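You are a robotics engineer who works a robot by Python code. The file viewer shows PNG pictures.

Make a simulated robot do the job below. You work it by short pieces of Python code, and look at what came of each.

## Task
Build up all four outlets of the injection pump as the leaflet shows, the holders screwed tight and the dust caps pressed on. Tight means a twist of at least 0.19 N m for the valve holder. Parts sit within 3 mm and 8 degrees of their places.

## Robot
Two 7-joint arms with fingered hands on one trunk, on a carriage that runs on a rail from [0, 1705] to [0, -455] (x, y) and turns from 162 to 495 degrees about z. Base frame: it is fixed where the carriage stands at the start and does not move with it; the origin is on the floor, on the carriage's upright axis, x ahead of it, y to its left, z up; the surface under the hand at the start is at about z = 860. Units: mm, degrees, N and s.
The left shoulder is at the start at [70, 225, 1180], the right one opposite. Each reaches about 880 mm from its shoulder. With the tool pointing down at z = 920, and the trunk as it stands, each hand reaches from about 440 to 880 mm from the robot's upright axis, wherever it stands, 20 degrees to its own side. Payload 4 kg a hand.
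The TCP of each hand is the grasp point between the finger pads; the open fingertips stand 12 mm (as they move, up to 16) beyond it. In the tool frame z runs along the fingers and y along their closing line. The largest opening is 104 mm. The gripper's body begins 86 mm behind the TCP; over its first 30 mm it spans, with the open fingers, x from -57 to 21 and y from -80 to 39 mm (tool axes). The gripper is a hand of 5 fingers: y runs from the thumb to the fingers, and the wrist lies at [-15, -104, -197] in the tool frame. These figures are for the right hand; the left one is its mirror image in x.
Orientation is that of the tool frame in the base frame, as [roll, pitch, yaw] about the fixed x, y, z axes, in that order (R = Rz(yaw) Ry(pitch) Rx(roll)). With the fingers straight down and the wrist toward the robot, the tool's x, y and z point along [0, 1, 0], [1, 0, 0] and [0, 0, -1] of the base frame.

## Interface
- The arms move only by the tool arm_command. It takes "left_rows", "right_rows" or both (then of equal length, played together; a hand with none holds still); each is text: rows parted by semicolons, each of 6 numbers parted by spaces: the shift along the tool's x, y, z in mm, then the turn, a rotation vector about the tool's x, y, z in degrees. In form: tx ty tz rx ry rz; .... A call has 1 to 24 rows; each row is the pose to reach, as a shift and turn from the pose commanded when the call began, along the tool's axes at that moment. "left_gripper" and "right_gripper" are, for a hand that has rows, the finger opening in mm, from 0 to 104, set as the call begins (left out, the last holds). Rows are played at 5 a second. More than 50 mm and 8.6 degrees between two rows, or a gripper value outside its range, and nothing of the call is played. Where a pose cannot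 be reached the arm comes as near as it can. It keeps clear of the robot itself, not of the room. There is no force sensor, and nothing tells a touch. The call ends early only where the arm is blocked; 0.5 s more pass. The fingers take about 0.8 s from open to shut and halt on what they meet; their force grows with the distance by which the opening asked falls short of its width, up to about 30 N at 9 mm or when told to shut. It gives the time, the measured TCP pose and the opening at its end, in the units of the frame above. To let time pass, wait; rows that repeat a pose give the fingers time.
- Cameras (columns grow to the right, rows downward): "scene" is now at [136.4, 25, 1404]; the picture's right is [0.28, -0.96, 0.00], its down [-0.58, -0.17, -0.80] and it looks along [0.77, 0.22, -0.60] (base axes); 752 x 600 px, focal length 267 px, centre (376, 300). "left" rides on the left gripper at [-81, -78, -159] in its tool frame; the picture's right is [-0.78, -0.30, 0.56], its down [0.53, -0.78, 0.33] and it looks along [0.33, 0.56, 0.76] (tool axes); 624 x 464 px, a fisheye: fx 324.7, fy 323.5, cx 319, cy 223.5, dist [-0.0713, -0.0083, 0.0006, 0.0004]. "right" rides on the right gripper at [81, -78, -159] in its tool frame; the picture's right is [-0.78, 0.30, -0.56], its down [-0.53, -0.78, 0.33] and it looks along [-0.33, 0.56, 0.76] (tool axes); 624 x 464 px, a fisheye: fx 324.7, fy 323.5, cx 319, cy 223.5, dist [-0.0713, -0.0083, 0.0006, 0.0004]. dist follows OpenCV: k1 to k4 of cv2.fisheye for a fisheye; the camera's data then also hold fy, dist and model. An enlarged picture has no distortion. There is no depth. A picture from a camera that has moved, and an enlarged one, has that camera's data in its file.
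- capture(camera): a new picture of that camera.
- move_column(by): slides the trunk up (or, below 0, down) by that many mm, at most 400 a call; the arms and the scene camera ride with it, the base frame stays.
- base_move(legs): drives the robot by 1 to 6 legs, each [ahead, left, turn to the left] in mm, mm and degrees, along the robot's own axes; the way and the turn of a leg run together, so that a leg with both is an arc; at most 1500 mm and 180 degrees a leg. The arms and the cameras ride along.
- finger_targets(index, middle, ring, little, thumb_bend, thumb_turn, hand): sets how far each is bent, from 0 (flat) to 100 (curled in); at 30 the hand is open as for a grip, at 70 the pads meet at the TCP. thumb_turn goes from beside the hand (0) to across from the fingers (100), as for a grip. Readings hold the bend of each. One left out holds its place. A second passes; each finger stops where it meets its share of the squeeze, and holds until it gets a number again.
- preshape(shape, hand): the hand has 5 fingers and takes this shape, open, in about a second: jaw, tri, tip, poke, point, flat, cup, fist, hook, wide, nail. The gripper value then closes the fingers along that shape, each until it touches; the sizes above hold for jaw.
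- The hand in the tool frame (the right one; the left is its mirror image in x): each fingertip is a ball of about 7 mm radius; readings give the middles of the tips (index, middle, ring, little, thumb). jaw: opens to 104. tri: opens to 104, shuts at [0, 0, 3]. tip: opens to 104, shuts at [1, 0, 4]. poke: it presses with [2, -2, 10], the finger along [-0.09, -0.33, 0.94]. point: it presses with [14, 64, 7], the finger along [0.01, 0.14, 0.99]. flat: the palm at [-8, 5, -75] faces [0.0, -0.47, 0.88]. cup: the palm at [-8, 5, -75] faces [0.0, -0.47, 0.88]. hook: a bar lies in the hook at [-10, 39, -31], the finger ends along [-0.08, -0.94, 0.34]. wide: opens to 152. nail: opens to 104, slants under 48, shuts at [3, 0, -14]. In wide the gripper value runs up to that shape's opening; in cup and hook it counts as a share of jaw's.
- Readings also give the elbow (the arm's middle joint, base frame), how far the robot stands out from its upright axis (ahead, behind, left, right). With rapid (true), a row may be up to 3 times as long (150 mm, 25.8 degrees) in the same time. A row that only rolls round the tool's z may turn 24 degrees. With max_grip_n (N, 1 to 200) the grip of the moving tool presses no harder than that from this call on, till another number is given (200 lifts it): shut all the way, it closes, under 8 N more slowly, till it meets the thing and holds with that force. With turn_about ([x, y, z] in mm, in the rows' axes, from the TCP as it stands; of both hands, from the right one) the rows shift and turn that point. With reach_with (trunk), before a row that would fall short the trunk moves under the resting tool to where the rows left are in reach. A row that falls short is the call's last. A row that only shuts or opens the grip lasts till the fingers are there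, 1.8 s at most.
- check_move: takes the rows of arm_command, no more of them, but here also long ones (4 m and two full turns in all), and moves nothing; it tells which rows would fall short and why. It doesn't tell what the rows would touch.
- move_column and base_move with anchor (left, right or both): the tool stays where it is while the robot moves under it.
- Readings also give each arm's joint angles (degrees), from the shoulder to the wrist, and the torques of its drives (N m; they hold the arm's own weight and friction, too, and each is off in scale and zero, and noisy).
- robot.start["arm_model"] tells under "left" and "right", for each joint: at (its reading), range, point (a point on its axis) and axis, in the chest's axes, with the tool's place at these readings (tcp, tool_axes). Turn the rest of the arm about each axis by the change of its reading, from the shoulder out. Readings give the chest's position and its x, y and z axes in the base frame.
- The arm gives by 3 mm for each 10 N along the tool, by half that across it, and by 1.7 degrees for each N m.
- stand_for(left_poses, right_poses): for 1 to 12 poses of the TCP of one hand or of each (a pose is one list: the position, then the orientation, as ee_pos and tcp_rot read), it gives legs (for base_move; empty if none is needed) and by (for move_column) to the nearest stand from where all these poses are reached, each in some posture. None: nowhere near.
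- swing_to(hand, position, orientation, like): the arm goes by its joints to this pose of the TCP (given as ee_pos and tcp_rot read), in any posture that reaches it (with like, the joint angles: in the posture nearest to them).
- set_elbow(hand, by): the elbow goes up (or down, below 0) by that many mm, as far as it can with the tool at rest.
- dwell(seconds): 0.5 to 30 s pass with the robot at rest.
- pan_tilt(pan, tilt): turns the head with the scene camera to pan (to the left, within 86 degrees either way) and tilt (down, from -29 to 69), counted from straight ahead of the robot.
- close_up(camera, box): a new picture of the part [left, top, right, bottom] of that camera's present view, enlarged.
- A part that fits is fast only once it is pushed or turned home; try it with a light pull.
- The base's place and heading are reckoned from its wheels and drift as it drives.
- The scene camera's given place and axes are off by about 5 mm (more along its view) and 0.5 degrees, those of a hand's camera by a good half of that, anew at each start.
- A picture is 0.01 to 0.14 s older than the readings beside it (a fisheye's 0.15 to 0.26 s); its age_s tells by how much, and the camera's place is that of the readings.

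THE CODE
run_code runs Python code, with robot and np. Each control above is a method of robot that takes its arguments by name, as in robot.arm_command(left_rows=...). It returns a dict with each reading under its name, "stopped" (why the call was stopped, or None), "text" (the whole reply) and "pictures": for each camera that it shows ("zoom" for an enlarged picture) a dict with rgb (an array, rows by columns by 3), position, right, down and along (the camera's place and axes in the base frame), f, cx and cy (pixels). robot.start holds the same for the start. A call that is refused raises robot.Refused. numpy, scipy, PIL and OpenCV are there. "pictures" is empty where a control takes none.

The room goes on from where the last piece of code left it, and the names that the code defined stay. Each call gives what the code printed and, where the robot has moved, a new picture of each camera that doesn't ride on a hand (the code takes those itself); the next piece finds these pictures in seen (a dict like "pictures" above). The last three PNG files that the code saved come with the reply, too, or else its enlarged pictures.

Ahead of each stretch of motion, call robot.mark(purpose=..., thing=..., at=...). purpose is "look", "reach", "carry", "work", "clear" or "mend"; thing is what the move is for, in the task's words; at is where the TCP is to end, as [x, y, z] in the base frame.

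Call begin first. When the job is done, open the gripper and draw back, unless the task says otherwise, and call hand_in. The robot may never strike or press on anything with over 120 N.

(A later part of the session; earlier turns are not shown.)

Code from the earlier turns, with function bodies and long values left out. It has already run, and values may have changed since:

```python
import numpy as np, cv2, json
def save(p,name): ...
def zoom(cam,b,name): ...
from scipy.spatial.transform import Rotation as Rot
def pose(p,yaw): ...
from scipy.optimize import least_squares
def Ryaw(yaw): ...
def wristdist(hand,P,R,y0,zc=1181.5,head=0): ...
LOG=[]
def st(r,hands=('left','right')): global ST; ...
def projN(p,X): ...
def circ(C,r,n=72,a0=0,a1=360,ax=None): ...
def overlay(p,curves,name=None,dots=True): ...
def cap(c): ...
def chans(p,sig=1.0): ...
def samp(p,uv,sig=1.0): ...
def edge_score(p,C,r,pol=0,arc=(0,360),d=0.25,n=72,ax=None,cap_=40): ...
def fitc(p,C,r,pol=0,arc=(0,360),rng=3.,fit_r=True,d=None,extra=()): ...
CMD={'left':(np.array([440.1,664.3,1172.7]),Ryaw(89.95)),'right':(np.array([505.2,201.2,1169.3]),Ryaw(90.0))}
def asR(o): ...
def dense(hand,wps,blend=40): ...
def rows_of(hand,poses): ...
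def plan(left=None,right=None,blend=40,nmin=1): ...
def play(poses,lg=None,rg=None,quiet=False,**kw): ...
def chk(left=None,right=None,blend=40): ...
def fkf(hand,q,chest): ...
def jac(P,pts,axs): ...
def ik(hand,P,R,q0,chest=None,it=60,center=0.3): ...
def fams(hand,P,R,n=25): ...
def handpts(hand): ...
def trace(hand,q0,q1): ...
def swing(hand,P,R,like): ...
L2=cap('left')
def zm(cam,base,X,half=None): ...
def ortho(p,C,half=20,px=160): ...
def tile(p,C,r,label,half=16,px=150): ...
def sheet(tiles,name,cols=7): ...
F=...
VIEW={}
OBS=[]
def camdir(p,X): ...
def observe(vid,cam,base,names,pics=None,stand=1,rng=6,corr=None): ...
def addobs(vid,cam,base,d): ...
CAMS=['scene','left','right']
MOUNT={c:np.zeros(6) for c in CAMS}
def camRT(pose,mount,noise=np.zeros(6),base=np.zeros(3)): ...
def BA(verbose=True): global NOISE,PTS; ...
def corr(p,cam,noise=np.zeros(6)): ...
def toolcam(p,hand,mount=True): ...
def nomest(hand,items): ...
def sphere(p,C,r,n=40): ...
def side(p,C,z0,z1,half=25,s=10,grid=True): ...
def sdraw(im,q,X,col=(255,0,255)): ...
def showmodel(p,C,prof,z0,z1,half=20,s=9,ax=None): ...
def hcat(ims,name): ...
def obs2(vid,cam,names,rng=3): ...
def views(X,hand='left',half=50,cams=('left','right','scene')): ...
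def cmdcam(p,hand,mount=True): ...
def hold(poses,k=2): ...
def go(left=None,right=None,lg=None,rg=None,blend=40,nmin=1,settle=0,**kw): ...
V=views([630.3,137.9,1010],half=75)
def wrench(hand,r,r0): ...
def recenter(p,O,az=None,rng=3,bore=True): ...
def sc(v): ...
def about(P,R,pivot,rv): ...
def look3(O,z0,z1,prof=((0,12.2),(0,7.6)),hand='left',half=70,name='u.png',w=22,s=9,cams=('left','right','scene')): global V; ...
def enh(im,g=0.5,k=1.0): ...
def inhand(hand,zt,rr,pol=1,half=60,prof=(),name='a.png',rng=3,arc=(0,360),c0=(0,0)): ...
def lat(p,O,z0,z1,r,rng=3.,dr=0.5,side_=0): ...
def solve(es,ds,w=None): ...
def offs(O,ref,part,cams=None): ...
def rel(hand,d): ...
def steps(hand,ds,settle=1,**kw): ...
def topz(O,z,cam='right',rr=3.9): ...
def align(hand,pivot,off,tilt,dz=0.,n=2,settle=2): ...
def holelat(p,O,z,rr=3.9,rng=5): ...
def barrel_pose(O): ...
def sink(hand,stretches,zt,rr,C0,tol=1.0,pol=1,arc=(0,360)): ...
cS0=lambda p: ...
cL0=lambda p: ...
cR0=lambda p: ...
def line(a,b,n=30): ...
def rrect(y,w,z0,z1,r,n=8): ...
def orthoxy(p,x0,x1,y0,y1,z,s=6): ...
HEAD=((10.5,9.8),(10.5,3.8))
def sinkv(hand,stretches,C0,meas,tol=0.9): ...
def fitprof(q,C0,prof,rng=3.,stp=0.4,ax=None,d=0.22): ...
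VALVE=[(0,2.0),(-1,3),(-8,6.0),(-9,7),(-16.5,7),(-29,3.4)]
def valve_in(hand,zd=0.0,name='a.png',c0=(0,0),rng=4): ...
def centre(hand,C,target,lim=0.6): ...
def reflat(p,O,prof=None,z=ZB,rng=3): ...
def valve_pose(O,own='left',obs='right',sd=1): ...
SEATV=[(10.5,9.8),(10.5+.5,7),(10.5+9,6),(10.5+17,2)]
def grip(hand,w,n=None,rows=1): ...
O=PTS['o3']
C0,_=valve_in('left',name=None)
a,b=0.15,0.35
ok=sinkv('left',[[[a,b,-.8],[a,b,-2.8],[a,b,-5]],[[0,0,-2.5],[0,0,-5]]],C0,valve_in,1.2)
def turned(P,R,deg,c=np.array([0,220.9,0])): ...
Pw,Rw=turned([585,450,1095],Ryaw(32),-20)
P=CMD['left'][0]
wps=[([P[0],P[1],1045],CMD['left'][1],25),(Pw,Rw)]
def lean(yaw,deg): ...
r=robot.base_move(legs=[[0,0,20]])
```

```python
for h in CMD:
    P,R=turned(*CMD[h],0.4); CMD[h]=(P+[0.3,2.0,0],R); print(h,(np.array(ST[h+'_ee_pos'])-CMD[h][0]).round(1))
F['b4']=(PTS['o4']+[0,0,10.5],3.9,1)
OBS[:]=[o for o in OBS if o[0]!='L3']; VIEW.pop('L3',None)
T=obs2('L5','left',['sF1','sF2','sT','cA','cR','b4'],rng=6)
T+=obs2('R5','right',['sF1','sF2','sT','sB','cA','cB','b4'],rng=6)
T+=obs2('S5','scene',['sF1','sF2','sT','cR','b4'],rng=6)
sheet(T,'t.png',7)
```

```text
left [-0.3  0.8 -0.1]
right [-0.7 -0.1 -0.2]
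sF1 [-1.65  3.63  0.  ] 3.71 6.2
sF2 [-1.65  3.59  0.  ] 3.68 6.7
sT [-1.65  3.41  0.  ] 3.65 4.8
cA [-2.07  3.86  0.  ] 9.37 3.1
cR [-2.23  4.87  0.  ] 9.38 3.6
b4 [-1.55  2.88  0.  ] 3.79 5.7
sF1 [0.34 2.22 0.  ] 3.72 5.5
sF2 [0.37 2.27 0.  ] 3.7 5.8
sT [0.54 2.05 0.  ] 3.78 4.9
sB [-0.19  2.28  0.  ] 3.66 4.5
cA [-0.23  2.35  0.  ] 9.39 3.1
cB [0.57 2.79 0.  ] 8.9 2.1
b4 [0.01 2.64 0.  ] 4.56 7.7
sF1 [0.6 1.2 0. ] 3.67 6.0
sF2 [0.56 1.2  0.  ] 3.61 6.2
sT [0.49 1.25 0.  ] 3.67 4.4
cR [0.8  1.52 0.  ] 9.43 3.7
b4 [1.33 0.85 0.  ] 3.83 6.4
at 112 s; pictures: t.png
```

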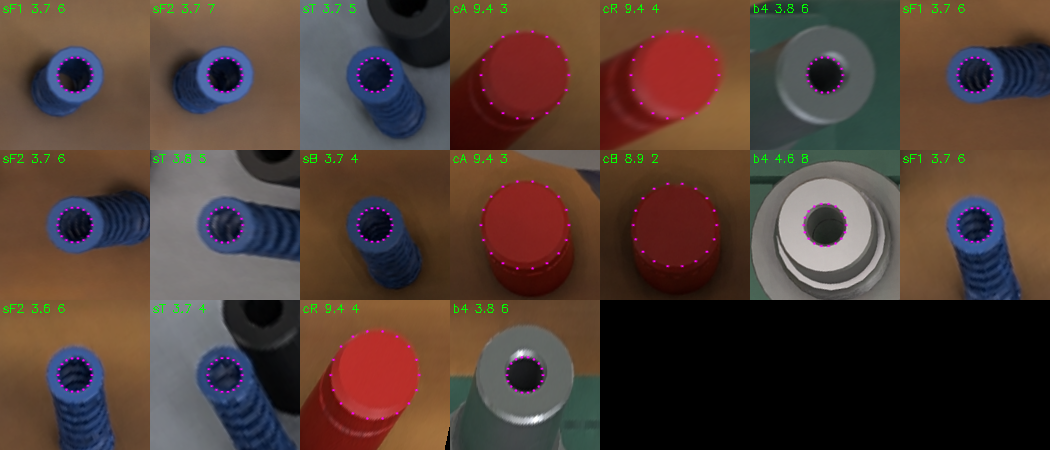

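```python
for v in ('L5','R5','S5'): VIEW[v]=(VIEW[v][0],2,VIEW[v][2])
def BA(verbose=False):
    global PTS,NOISE,BASES
    names=sorted({o[1] for o in OBS}); vids=sorted(VIEW)
    def un(x):
        m={c:x[6*i:6*i+6] for i,c in enumerate(CAMS)}; b={0:x[18:21]+x[21:24],1:x[21:24],2:np.zeros(3)}; k=24
        nz={v:x[k+6*i:k+6*i+6] for i,v in enumerate(vids)}; k+=6*len(vids)
        return m,b,nz,{n:x[k+3*i:k+3*i+3] for i,n in enumerate(names)}
    def res(x,show=False):
        m,b,nz,P=un(x); out=[]
        C={v:camRT(VIEW[v][2],m[VIEW[v][0]],nz[v],b[VIEW[v][1]]) for v in vids}
        for v,n,d,_ in OBS:
            pos,R=C[v]; q=R.T@(P[n]-pos); e=(q-d*(q@d))
            out+=list(e/((0.08+np.linalg.norm(q)*0.0002)*(1 if n[0] in 'os' else 2)))
            if show and np.linalg.norm(e)>0.5: print('   ',v,n,e.round(2))
        for c in CAMS: out+=list(m[c]/(np.array([3,3,5,.4,.4,.4]) if c=='scene' else np.array([2,2,3,.25,.25,.25])))
        out+=list(x[18:21]/[2,2,.2])+list(x[21:24]/[3,3,.4])
        for v in vids: out+=list(nz[v]/[.7,.7,.7,.1,.1,.1])
        for n in names: out+=list((P[n]-F[n][0])/[50,50,10])
        out+=list((P['b4']-P['o4']-[0,0,10.6])/[.3,.3,.4])
        return np.array(out)
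    x0=np.concatenate([np.concatenate([MOUNT[c] for c in CAMS]),np.zeros(6+6*len(vids))]+[F[n][0] for n in names])
    o=least_squares(res,x0,loss='soft_l1',f_scale=2)
    m,b,nz,P=un(o.x); res(o.x,True)
    for c in CAMS: MOUNT[c]=m[c].copy(); print(c,m[c].round(2))
    print('bases',b[0].round(2),b[1].round(2),'cost',round(o.cost,1))
    PTS={n:P[n].copy() for n in names}; NOISE=nz; BASES=b
    for n in PTS: F[n]=(PTS[n].copy(),)+F[n][1:]
    print({n:PTS[n].round(1).tolist() for n in PTS})
MOUNT_OLD={c:MOUNT[c].copy() for c in CAMS}
BA()
def oldview(p,cam,vid):
    pos,R=camRT(p,MOUNT[cam],NOISE[vid],BASES[VIEW[vid][1]]); q=dict(p); q.update(position=pos,right=R[:,0],down=R[:,1],along=R[:,2]); return q
cL2=oldview(L2,'left','L2')
v4,s=fitprof(cL2,[679,173,888],[(0,7,None,1,1),(8,2.5,None,1,.5)],3,d=0.8); print('v4',v4,s)
```

```text
scene [-3.77 -1.95 -0.53 -0.12  0.51  0.13]
left [ 0.28 -1.17  2.92  0.07  0.03 -0.16]
right [-0.82  2.34 -3.    0.12  0.13 -0.03]
bases [-0.53  2.8  -0.01] [-0.64  1.97  0.03] cost 11.8
{'b4': [629.7, 141.4, 996.2], 'bB': [721.0, 298.1, 904.1], 'bF': [535.9, 296.7, 904.1], 'bT1': [679.9, 591.1, 914.4], 'bT2': [632.5, 524.4, 914.2], 'cA': [766.5, 153.9, 874.6], 'cB': [725.2, 119.8, 875.2], 'cC': [708.0, 61.9, 874.5], 'cR': [763.2, -138.0, 874.2], 'o1': [629.3, 314.4, 985.4], 'o2': [629.4, 256.8, 985.4], 'o3': [629.7, 199.1, 985.3], 'o4': [629.8, 141.4, 985.3], 'sB': [740.7, 204.3, 880.4], 'sF1': [537.1, 405.9, 880.6], 'sF2': [526.0, 368.6, 880.5], 'sT': [629.9, 579.1, 890.7]}
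v4 [678.18879561 173.53981252 888.        ] 3.2051774258794654
at 112 s; pictures: none, as the robot has not moved
```

```python
robot.mark(purpose='reach',thing='valve behind the pump',at=[681.3,173.5,887.5])
r=robot.preshape(shape='tip',hand='right'); st(r,['right']); print(r['right_fingertips'])
Rg=lean(180,20); Tg=np.array([681.3,173.5,887.5]); zt=Rg[:,2]
wps=[(Tg-zt*120,Rg,35),(Tg-zt*35,Rg,25)]
chk(right=wps+[(Tg,Rg)],blend=30)
zoom('scene',[560,190,752,345],'a')
```

```text
t 112.7 stopped None chest [-0.4, 219.5, 1184.9]
right [660.1, 166.9, 1139.6] [179.8, 0.1, 165.5] w 97.6 q [91.9, 53.7, -66.0, 81.1, 103.7, -81.9, -25.6] elb [439.2, -135.0, 1200.4]
[[0.6, 58.0, 2.0], [-10.1, -3.6, -42.1], [-25.4, -6.8, -51.9], [-35.1, -9.0, -55.6], [-0.7, -59.2, 1.7]]
rows 11
every row is in reach
right fingertips at the last pose, as now bent (base frame): [[681.0, 231.0, 886.0], [705.0, 169.0, 925.0], [723.0, 166.0, 928.0], [735.0, 165.0, 928.0], [681.0, 114.0, 885.0]]
at 113 s; pictures: scene, a.png
```

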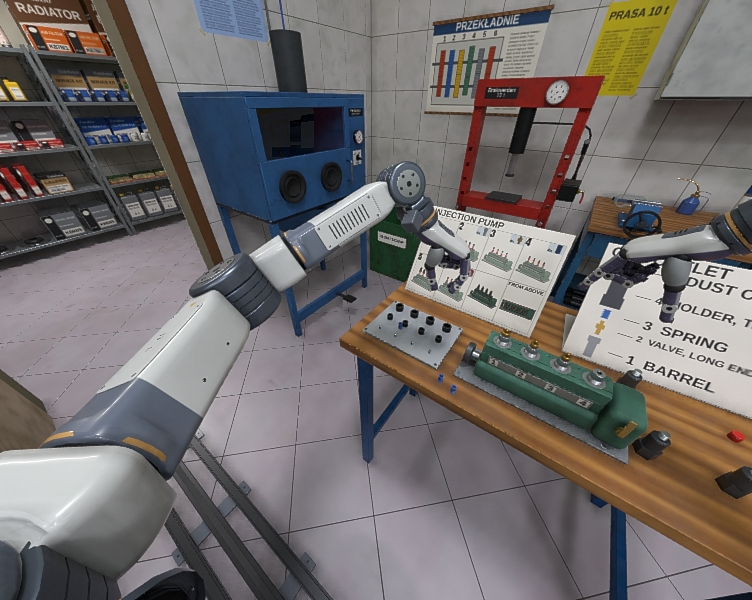

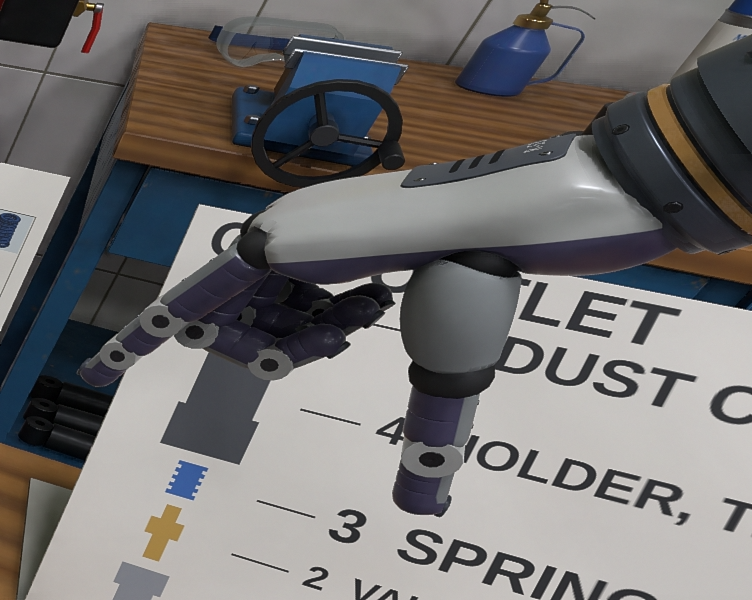

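```python
r=go(right=[([700,173.5,1030],lean(178,16),35),(Tg-zt*35,Rg,25)],rg=26,blend=40,settle=2); print(r['right_fingertips'])
b=cap('right'); save(b,'right.png')
def valve_world(hand,C0,name='a.png',rng=4):
    b=cmdcam(cap(hand),hand); q=cmdcam(zm(hand,b,np.array(C0)-[0,0,3],45),hand)
    C,s=fitprof(q,C0,[(8,2,None,1,1),(7,3,90,1,1),(0,3,70,1,.5),(0,6,None,1,1.5),(-1,7,None,1,1.5),(-8.5,7,50,1,1)],rng); print('valve',C.round(2),round(s,1))
    P,R=CMD[hand]
    if name: overlay(q,[circ(C+[0,0,8+dz],r2,24) for dz,r2 in VALVE]+[np.vstack([sphere(q,P+R@t,7) for t in np.array(ST[hand+'_fingertips'])[[0,4]]])],name)
    return C
C=valve_world('right',v4)
```

```text
t 117.2 stopped None chest [0.5, 219.8, 1183.0]
right [694.4, 173.9, 920.0] [-180.0, -19.6, -179.8] w 23.8 q [74.9, 34.5, -67.8, 38.2, 113.1, -90.4, -62.1] elb [468.3, -31.6, 1115.7]
  right cmd [693.27 173.5  920.39] read-cmd [ 1.1  0.4 -0.4] [ 0.  -0.4  0.2] w 23.8 rows 12
[[-0.4, 19.5, 4.4], [-8.7, -4.3, -46.8], [-25.0, -6.7, -55.0], [-36.7, -7.9, -62.8], [0.1, -21.4, 3.0]]
valve [676.48 173.45 888.  ] 4.4
at 117 s; pictures: scene, right.png, a.png
```

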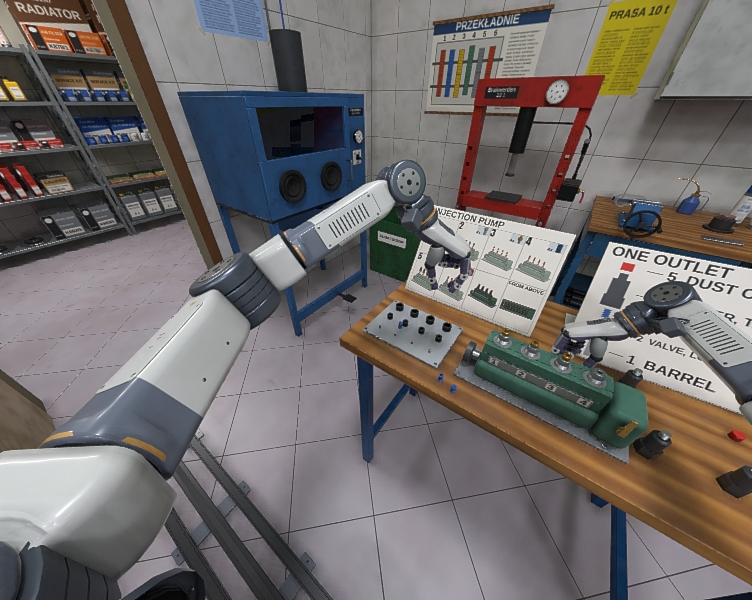

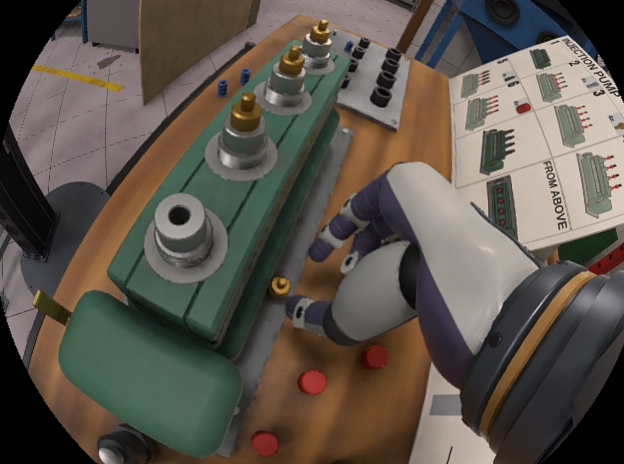

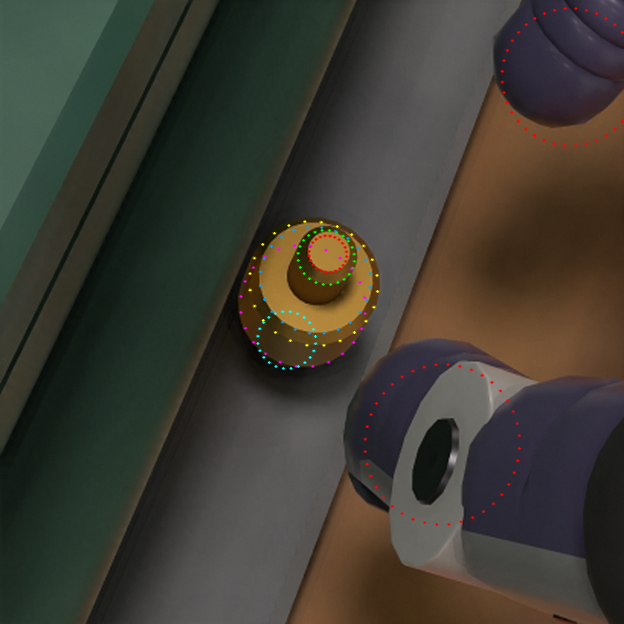

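```python
Tg=np.array([679.2,174.15,887.6])
r=go(right=[(Tg,Rg,10)],settle=2); print(r['right_fingertips'],wrench('right',LOG[-1],LOG[-2]).round(1))
C=valve_world('right',C)
```

```text
t 118.7 stopped None chest [0.5, 219.8, 1183.0]
right [679.5, 173.6, 888.0] [-180.0, -19.5, -179.8] w 23.8 q [70.6, 36.5, -67.0, 43.3, 112.7, -86.8, -61.5] elb [461.4, -47.4, 1094.6]
  right cmd [679.2  174.15 887.6 ] read-cmd [ 0.3 -0.6  0.4] [ 0.  -0.5  0.2] w 23.8 rows 7
[[-0.4, 19.5, 4.4], [-8.7, -4.3, -46.8], [-25.0, -6.7, -55.0], [-36.7, -7.9, -62.8], [0.1, -21.4, 3.0]] [ 0.5  0.3 -0.9]
valve [676.25 173.23 888.  ] 4.0
at 119 s; pictures: scene, a.png
```

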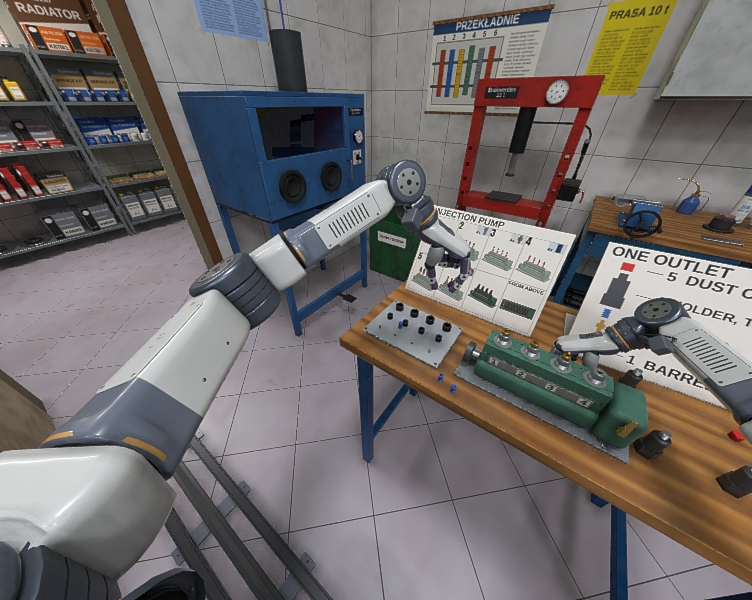

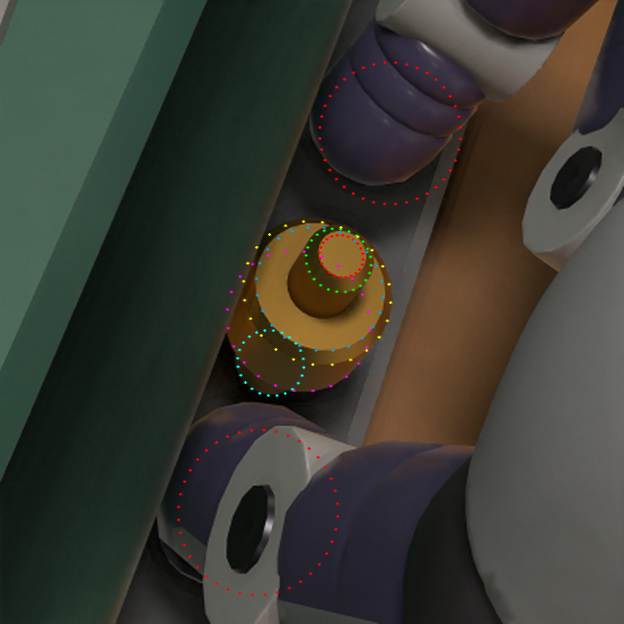

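```python
r=grip('right',0,6,3)
C=valve_world('right',C)
```

```text
t 120.5 stopped None chest [0.6, 219.9, 1183.0]
  right cmd [679.2  174.15 887.6 ] read-cmd [ 0.3 -0.5  0.3] [ 0.  -0.4  0.2] w 10.0 rows 3
[[1.5, 10.8, 4.3], [-9.2, -3.1, -54.4], [-25.2, -7.3, -63.5], [-36.0, -7.2, -67.7], [0.3, -13.5, 4.2]] [66.0, 98.0, 100.0, 100.0, 66.0, 100.0]
valve [675.49 175.66 888.  ] 2.6
at 120 s; pictures: scene, a.png
```

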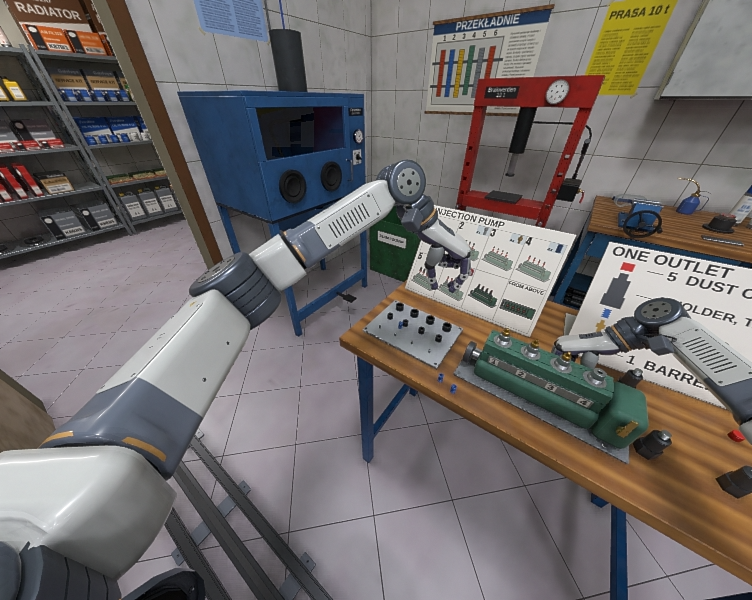

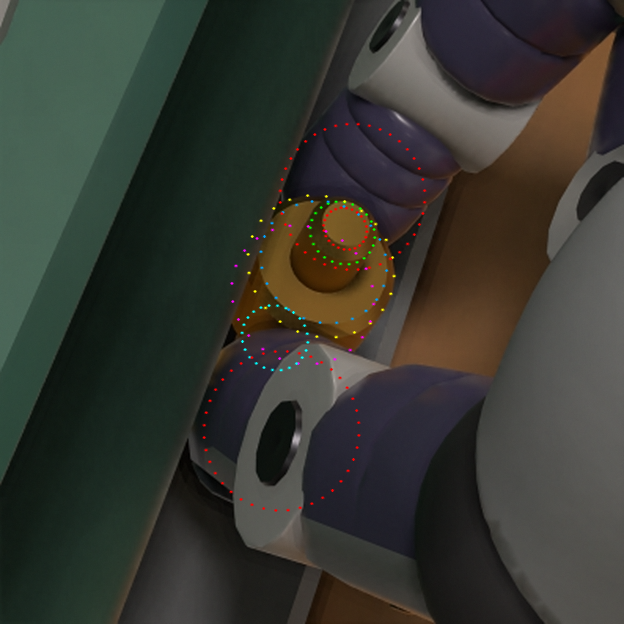

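```python
bt=Rg.T@(np.array([675.9,174.5,866])-Tg); print(bt)
O=PTS['o4']; ZB=996.0
Rz=lambda d:Rot.from_euler('z',d,degrees=True).as_matrix()
Ri=Rz(-55)@Rg; H=np.array([O[0]-1,O[1],ZB+4])-Ri@bt
wps=[(Tg+[2,0,6],Rg,6),(Tg+[16,0,50],Rg,20),([697,170,1048],Rz(-20)@Rg,35),([H[0],H[1],1048],Ri),(H,Ri,10)]
chk(right=wps,blend=[3,15,40,14])
robot.mark(purpose='carry',thing='valve to outlet 4',at=[float(x) for x in H])
r=go(right=wps,blend=[3,15,40,14],settle=2)
look3(O,980,1032,prof=HEAD,hand='right',half=45,w=16,s=12)
print([(c,np.degrees(np.arctan2(*(O-V[c]['position'])[1::-1])).round(1)) for c in V])
```

```text
[-4.28664945  0.35       21.42602708]
rows 15
every row is in reach
right fingertips at the last pose, as now bent (base frame): [[638.0, 146.0, 1018.0], [644.0, 114.0, 1069.0], [651.0, 97.0, 1072.0], [658.0, 87.0, 1073.0], [619.0, 131.0, 1019.0]]
t 124.2 stopped None chest [0.3, 220.8, 1187.3]
right [630.5, 137.8, 1020.5] [-180.0, -20.2, 125.5] w 8.5 q [75.3, 71.2, -69.6, 101.4, 94.8, -56.5, 18.9] elb [370.3, -219.5, 1162.7]
  right cmd [ 630.41  138.46 1021.6 ] read-cmd [ 0.1 -0.7 -1.1] [0.16 0.12 0.5 ] w 8.5 rows 17
[('left', np.float64(-65.1)), ('right', np.float64(22.7)), ('scene', np.float64(-16.8))]
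at 124 s; pictures: scene, u.png
```

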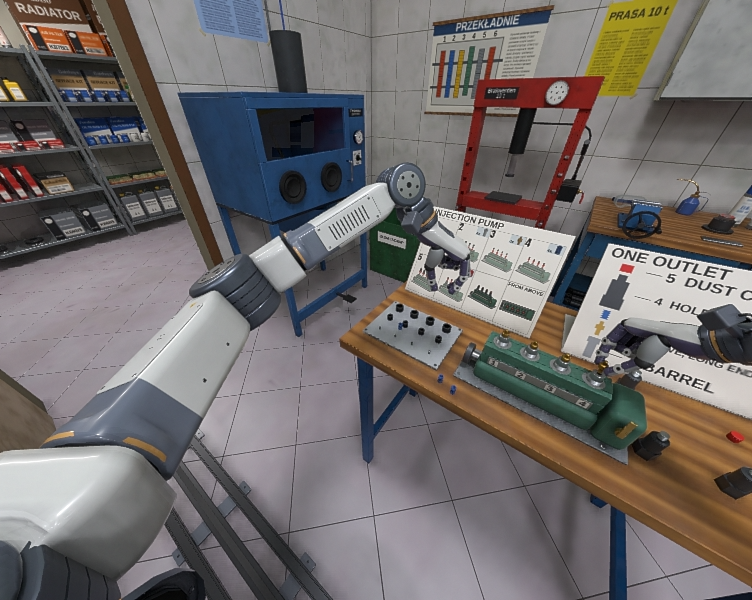

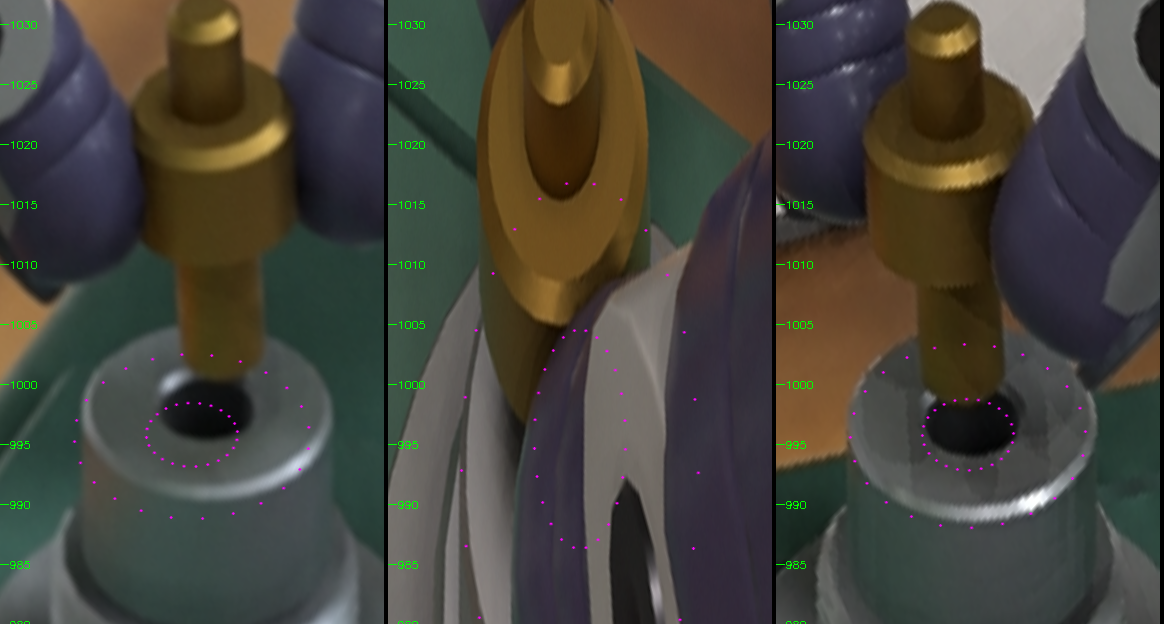

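```python
r=align('right',[O[0]-2.1,O[1]+1.4,1001],[-2.13,1.43],[0.037,0.052],dz=-2.5)
def pose2(O,cams,ref,lo,hi):
    es=[];ds=[];ls=[]
    for c in cams:
        a0,r0_,e=lat(V[c],O,*ref,dr=0.2); a1,r1,_=lat(V[c],O,*lo,dr=0.15,rng=4); a2,r2,_=lat(V[c],O,*hi,dr=0.15,rng=4)
        print(f'  {c}: ref {a0:.2f} r {r0_:.2f} low {a1:.2f} r {r1:.2f} high {a2:.2f} r {r2:.2f}'); es.append(e); ds.append(a1-a0); ls.append((a2-a1)/((hi[0]+hi[1]-lo[0]-lo[1])/2))
    off,_=solve(es,ds); tl,_=solve(es,ls); print('  offset',off.round(2),'lean deg',np.degrees(tl).round(1)); return off,tl
look3(O,980,1032,prof=HEAD,hand='right',half=45,w=16,s=12,cams=('left','scene'))
off,tl=pose2(O,('left','scene'),(990,996,10.35),(1001,1005,3.5),(1023,1027,3.1))
```

```text
t 125.1 stopped None chest [0.4, 220.9, 1187.3]
  right cmd [ 631.78  135.96 1018.93] read-cmd [ 1.6 -0.5 -0.5] [ 0.07 -0.07 -0.04] w 8.5 rows 4
  left: ref 0.86 r 10.35 low 0.90 r 3.35 high 0.90 r 3.05
  scene: ref 0.20 r 10.40 low 0.70 r 3.45 high 0.70 r 3.15
  offset [ 0.23 -0.59] lean deg [0. 0.]
at 125 s; pictures: scene, u.png
```

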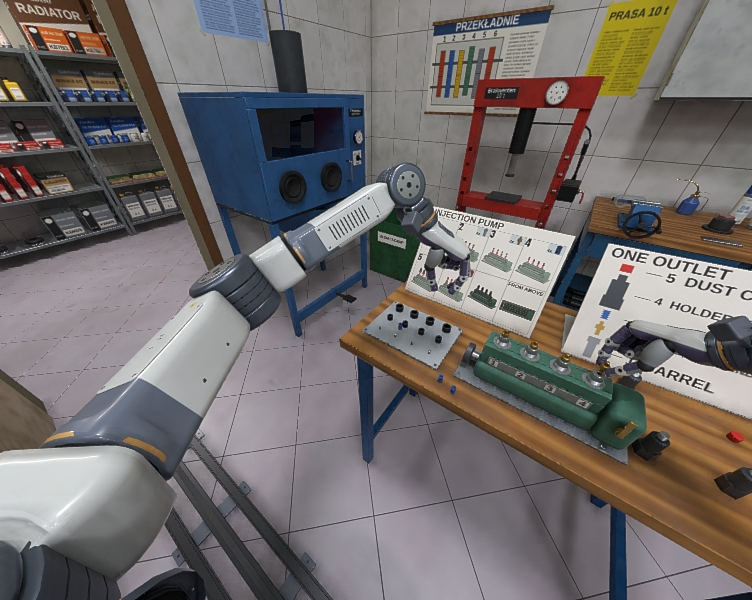

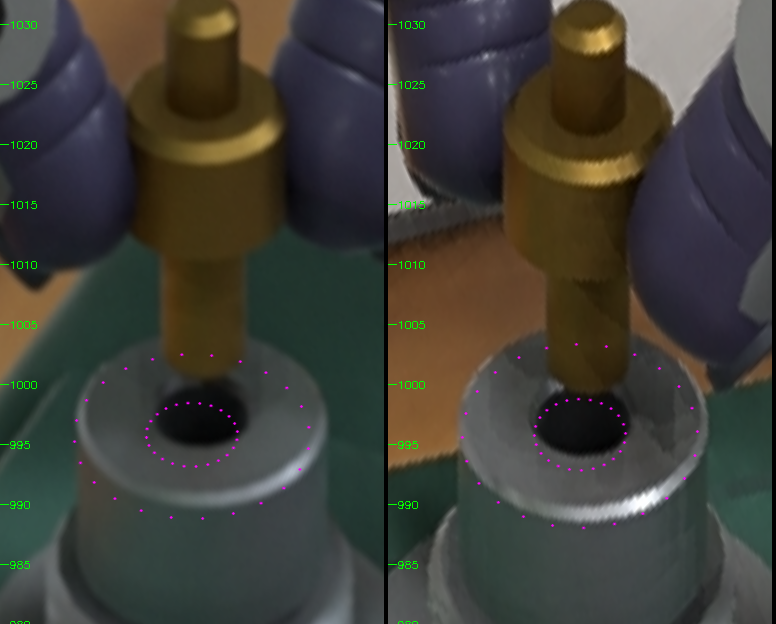

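```python
a,b=-off*0.9
r=steps('right',[[a,b,-1.5],[a,b,-4],[a,b,-7]],2,quiet=True); print(wrench('right',LOG[-1],LOG[-2]).round(1))
look3(O,980,1032,prof=HEAD,hand='right',half=45,w=16,s=12,cams=('left','scene'))
```

```text
t 126.2 stopped None chest [0.4, 220.8, 1187.3]
  right cmd [ 631.58  136.49 1011.93] read-cmd [ 0.2 -1.4  1.1] [ 0.15 -0.01 -0.14] w 8.5 rows 5
[ 0.9  0.6 -0.2]
at 126 s; pictures: scene, u.png
```

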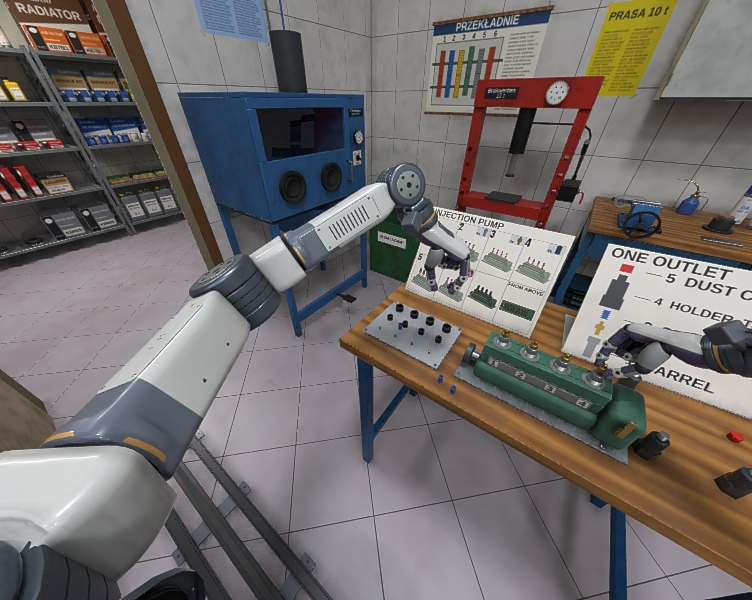

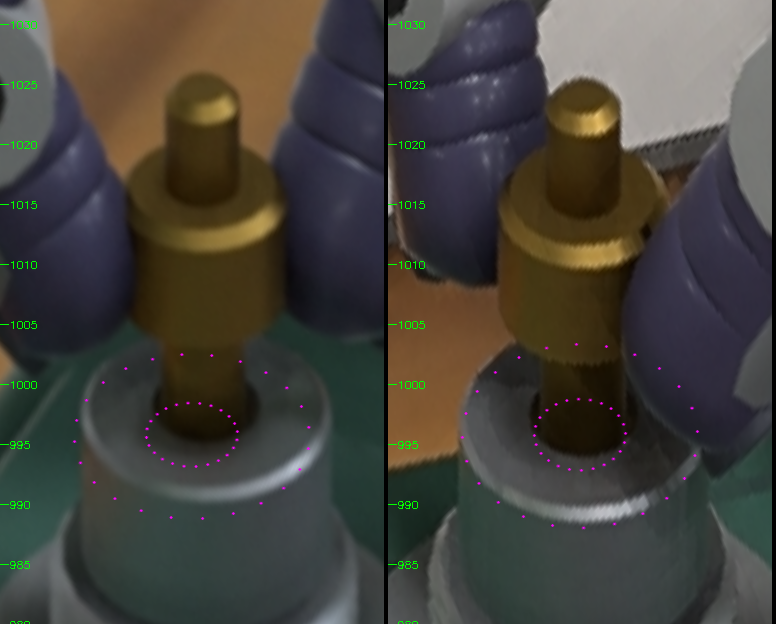

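```python
r=steps('right',[[0,0,-3],[0,0,-6]],0,quiet=True)
robot.mark(purpose='clear',thing='valve in outlet 4',at=[float(x) for x in CMD['right'][0]])
r=grip('right',26)
look3(O,980,1032,prof=SEATV,hand='right',half=45,w=16,s=12,cams=('left','scene'))
Ts=np.array([PTS['sB'][0],PTS['sB'][1],878.])
for yaw in (135,150):
    R=Ryaw(yaw); print(yaw,'wrist',(Ts+R@[-15,-104,-197]).round(),'heel',(Ts+R@[15,-69,-105]).round(),'ring',(Ts+R@[10,-86,-120]).round(),'cam',(Ts+R@[81,-78,-159]).round())
```

```text
t 126.9 stopped None chest [0.3, 220.7, 1187.3]
  right cmd [ 631.58  136.49 1005.93] read-cmd [-0.1  0.4 -0.3] [ 0.13 -0.15 -0.07] w 8.5 rows 2
t 128.4 stopped None chest [0.3, 220.8, 1187.3]
  right cmd [ 631.58  136.49 1005.93] read-cmd [-0.1  0.4 -0.4] [ 0.13 -0.15 -0.07] w 23.4 rows 1
[[-0.6, 19.6, 3.9], [-8.0, -3.9, -47.4], [-24.6, -6.8, -55.9], [-36.1, -8.0, -62.4], [-0.6, -20.7, 3.4]] [59.0, 93.0, 95.0, 96.0, 61.0, 100.0]
135 wrist [ 678.  120. 1075.] heel [681. 166. 983.] ring [673. 151. 998.] cam [ 628.  206. 1037.]
150 wrist [ 702.  107. 1075.] heel [693. 152. 983.] ring [689. 135. 998.] cam [ 632.  177. 1037.]
at 128 s; pictures: scene, u.png
```

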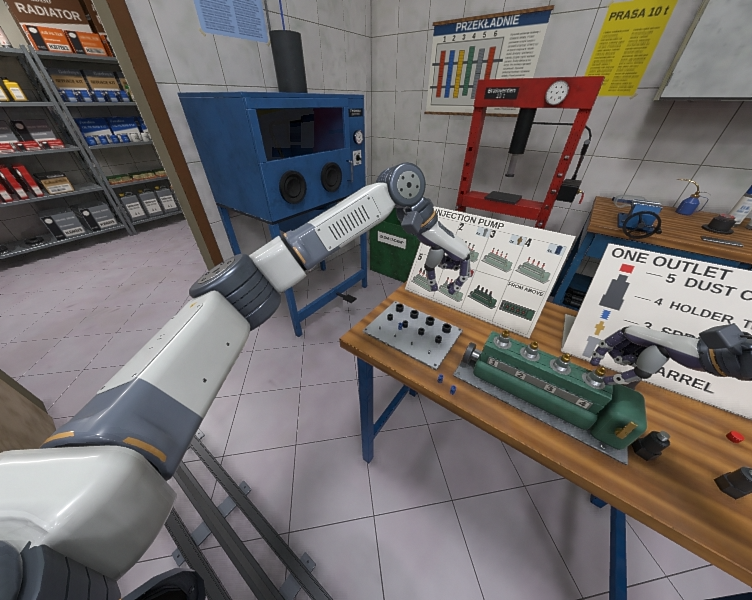

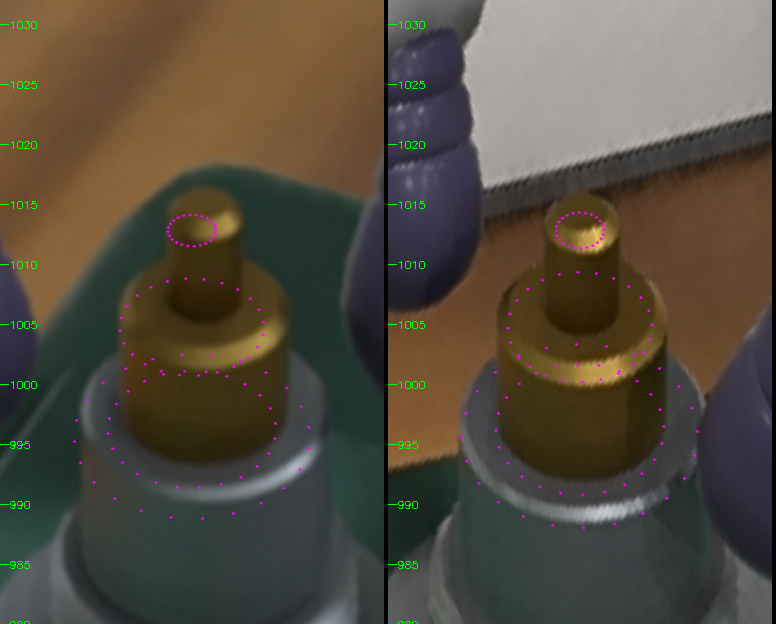

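```python
Rs=lean(155,10); PIN=np.array([0.5,-0.7,3.7])
Ts=np.array([PTS['sB'][0]-1.2,PTS['sB'][1],875.])-Rs@PIN
P,R=CMD['right']
wps=[([P[0],P[1],1040],R,25),([Ts[0]-5,Ts[1]-5,1035],lean(150,12)),([Ts[0],Ts[1],925],Rs,35),(Ts,Rs,14)]
chk(right=wps,blend=[14,45,10])
robot.mark(purpose='reach',thing='spring behind the pump',at=[float(x) for x in Ts])
r=go(right=wps,blend=[14,45,10],settle=1)
SPRING=[(0,3.65),(0,6),(-20,6)]
def spring_world(hand,C0,name='a.png',rng=4):
    b=cmdcam(cap(hand),hand); q=cmdcam(zm(hand,b,np.array(C0)-[0,0,6],45),hand)
    C,s=fitprof(q,C0,[(0,3.65,None,1,1.5),(0,6,None,1,1)],rng); print('spring',C.round(2),round(s,1))
    if name: overlay(q,[circ(C+[0,0,dz],r2,24) for dz,r2 in SPRING],name)
    return C
C=spring_world('right',PTS['sB'])
```

```text
rows 13
every row is in reach
right fingertips at the last pose, as now bent (base frame): [[749.0, 223.0, 875.0], [754.0, 194.0, 925.0], [769.0, 184.0, 930.0], [780.0, 178.0, 934.0], [732.0, 186.0, 876.0]]
t 131.5 stopped None chest [0.3, 220.7, 1187.6]
right [740.0, 203.5, 879.1] [180.0, -9.7, 155.3] w 23.3 q [68.8, 38.9, -67.8, 52.5, 102.6, -62.0, -39.4] elb [454.9, -59.1, 1097.1]
  right cmd [740.82 204.5  878.56] read-cmd [-0.8 -1.   0.5] [-0.13 -0.27  0.3 ] w 23.3 rows 14
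spring [740.17 202.53 880.41] 4.9
at 131 s; pictures: scene, a.png
```

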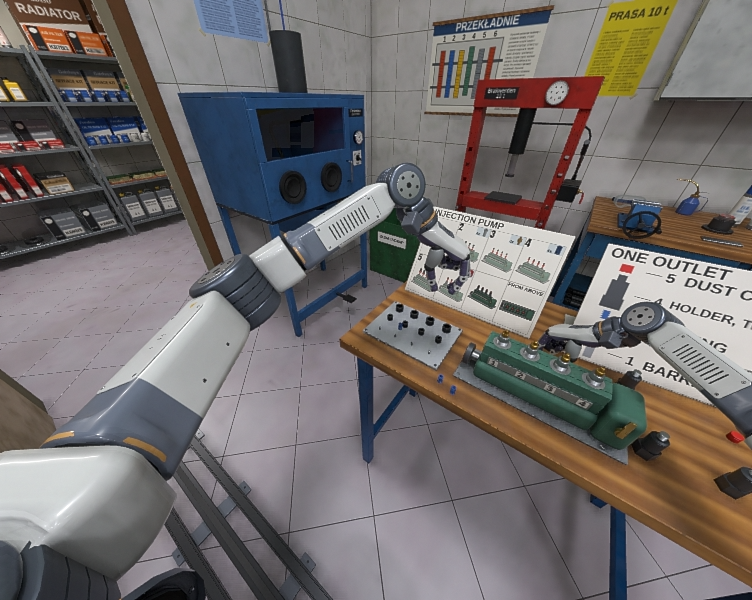

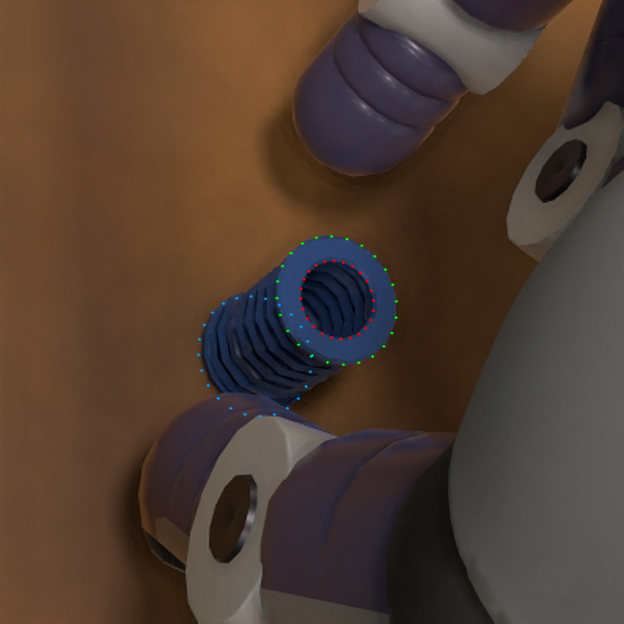

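```python
PIN=np.array([0.8,0.6,3.7])
Ts=np.array([C[0],C[1],875.])-Rs@PIN
r=play({'right':[(Ts,Rs)]*2},rg=19,quiet=True)
r=grip('right',0,5,3)
C=spring_world('right',C)
```

```text
t 132.1 stopped None chest [0.3, 220.7, 1187.6]
  right cmd [741.21 201.38 878.5 ] read-cmd [-1.2 -0.9  0.3] [-0.04 -0.31  0.28] w 18.8 rows 2
t 133.9 stopped None chest [0.3, 220.8, 1187.6]
  right cmd [741.21 201.38 878.5 ] read-cmd [-1.3 -0.7  0.1] [-0.13 -0.27  0.3 ] w 7.8 rows 3
[[1.4, 9.9, 3.7], [-9.0, -3.2, -55.8], [-24.3, -6.7, -63.4], [-36.1, -7.5, -68.4], [0.5, -12.2, 3.4]] [67.0, 99.0, 100.0, 100.0, 67.0, 100.0]
spring [741.19 201.67 880.41] 4.4
at 134 s; pictures: scene, a.png
```

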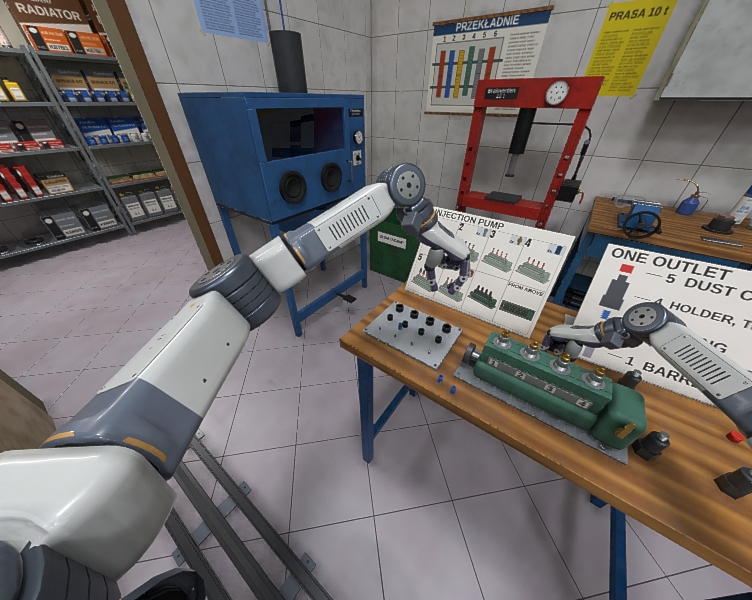

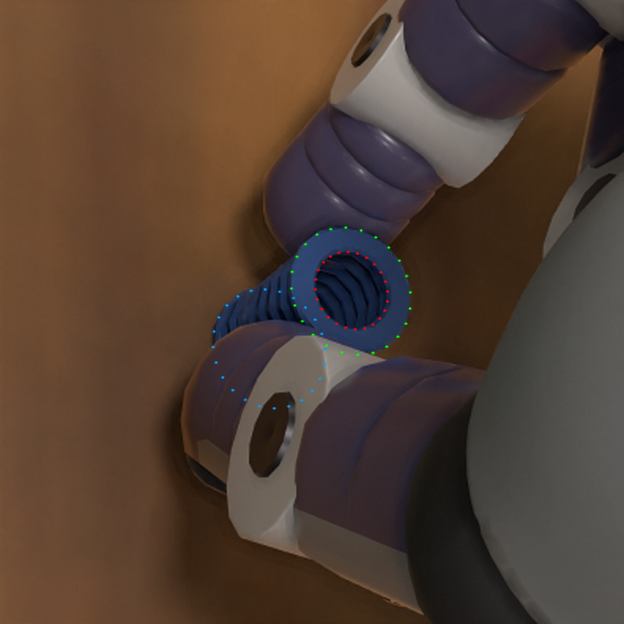

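```python
bt=Rs.T@(np.array([C[0],C[1],860.4])-Ts); print(bt)
Ri=Rz(-30)@Rs; H=np.array([O[0],O[1],1017.5])-Ri@bt
wps=[([Ts[0],Ts[1],1060],Rz(-5)@Rs,32),([H[0],H[1],1058],Ri),(H,Ri,10)]
robot.mark(purpose='carry',thing='spring to outlet 4',at=[float(x) for x in H])
r=go(right=wps,blend=[45,14],settle=2)
VT=[(19.5,6),(27.8,2)]
look3(O,995,1047,prof=VT,hand='right',half=45,w=16,s=12)
off,tl=pose2(O,('left','scene'),(1007,1011,3.1),(1019,1023,5.9),(1023,1027,5.9))
```

```text
[-3.00962291  0.24862919 17.85348923]
t 137.0 stopped None chest [0.8, 219.9, 1181.9]
right [630.1, 139.7, 1035.3] [179.9, -10.2, 125.2] w 7.8 q [83.1, 69.8, -73.9, 105.6, 85.0, -62.0, 24.9] elb [379.6, -210.7, 1168.8]
  right cmd [ 629.68  141.11 1035.6 ] read-cmd [ 0.4 -1.4 -0.3] [0.22 0.03 0.18] w 7.8 rows 15
  left: ref 0.96 r 3.00 low 1.40 r 5.75 high 0.90 r 5.75
  scene: ref 0.16 r 3.20 low 1.06 r 5.90 high 1.20 r 5.95
  offset [-0.06 -0.92] lean deg [10.3 -5.2]
at 137 s; pictures: scene, u.png
```

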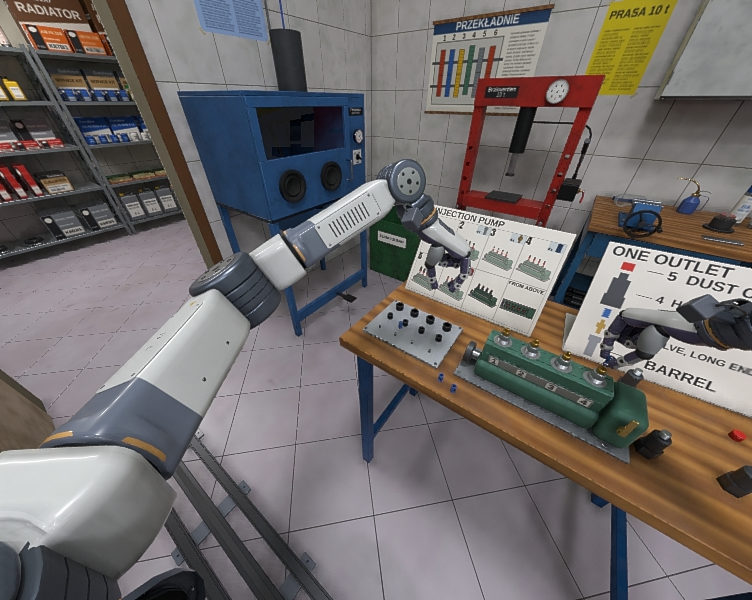

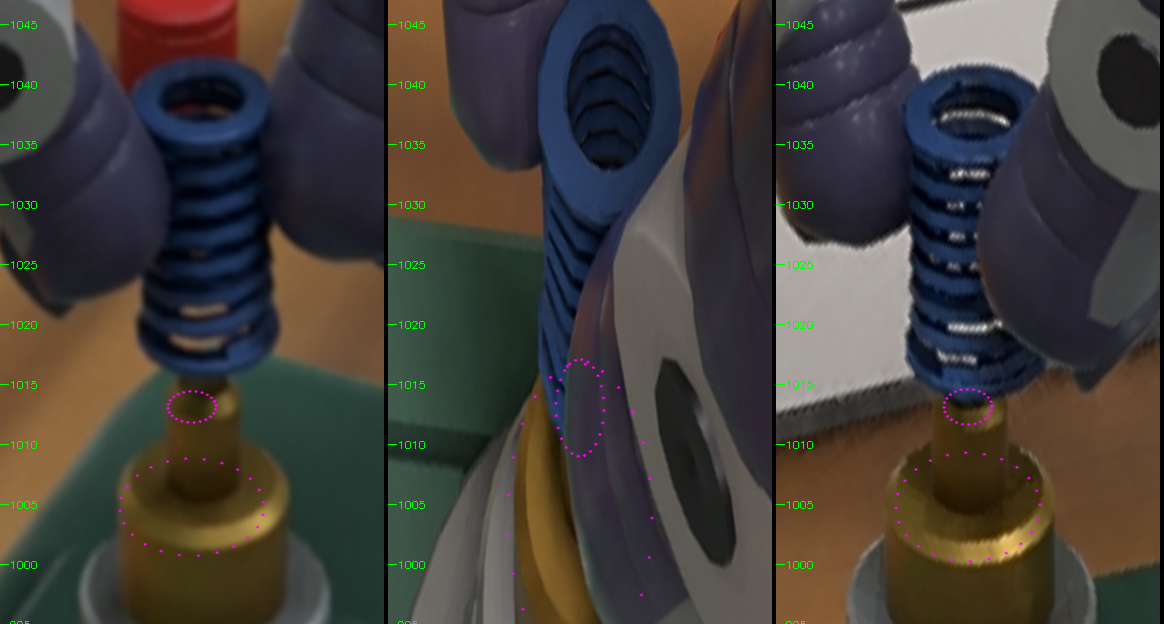

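```python
a,b=0.1,0.7
r=steps('right',[[a,b,-2],[a,b,-5],[a,b,-8]],2,quiet=True)
look3(O,995,1047,prof=VT,hand='right',half=45,w=16,s=12,cams=('left','scene'))
```

```text
t 138.1 stopped None chest [0.8, 219.9, 1181.9]
  right cmd [ 629.78  141.81 1027.6 ] read-cmd [ 1.2 -1.3 -1.2] [0.22 0.03 0.18] w 7.8 rows 5
at 138 s; pictures: scene, u.png
```

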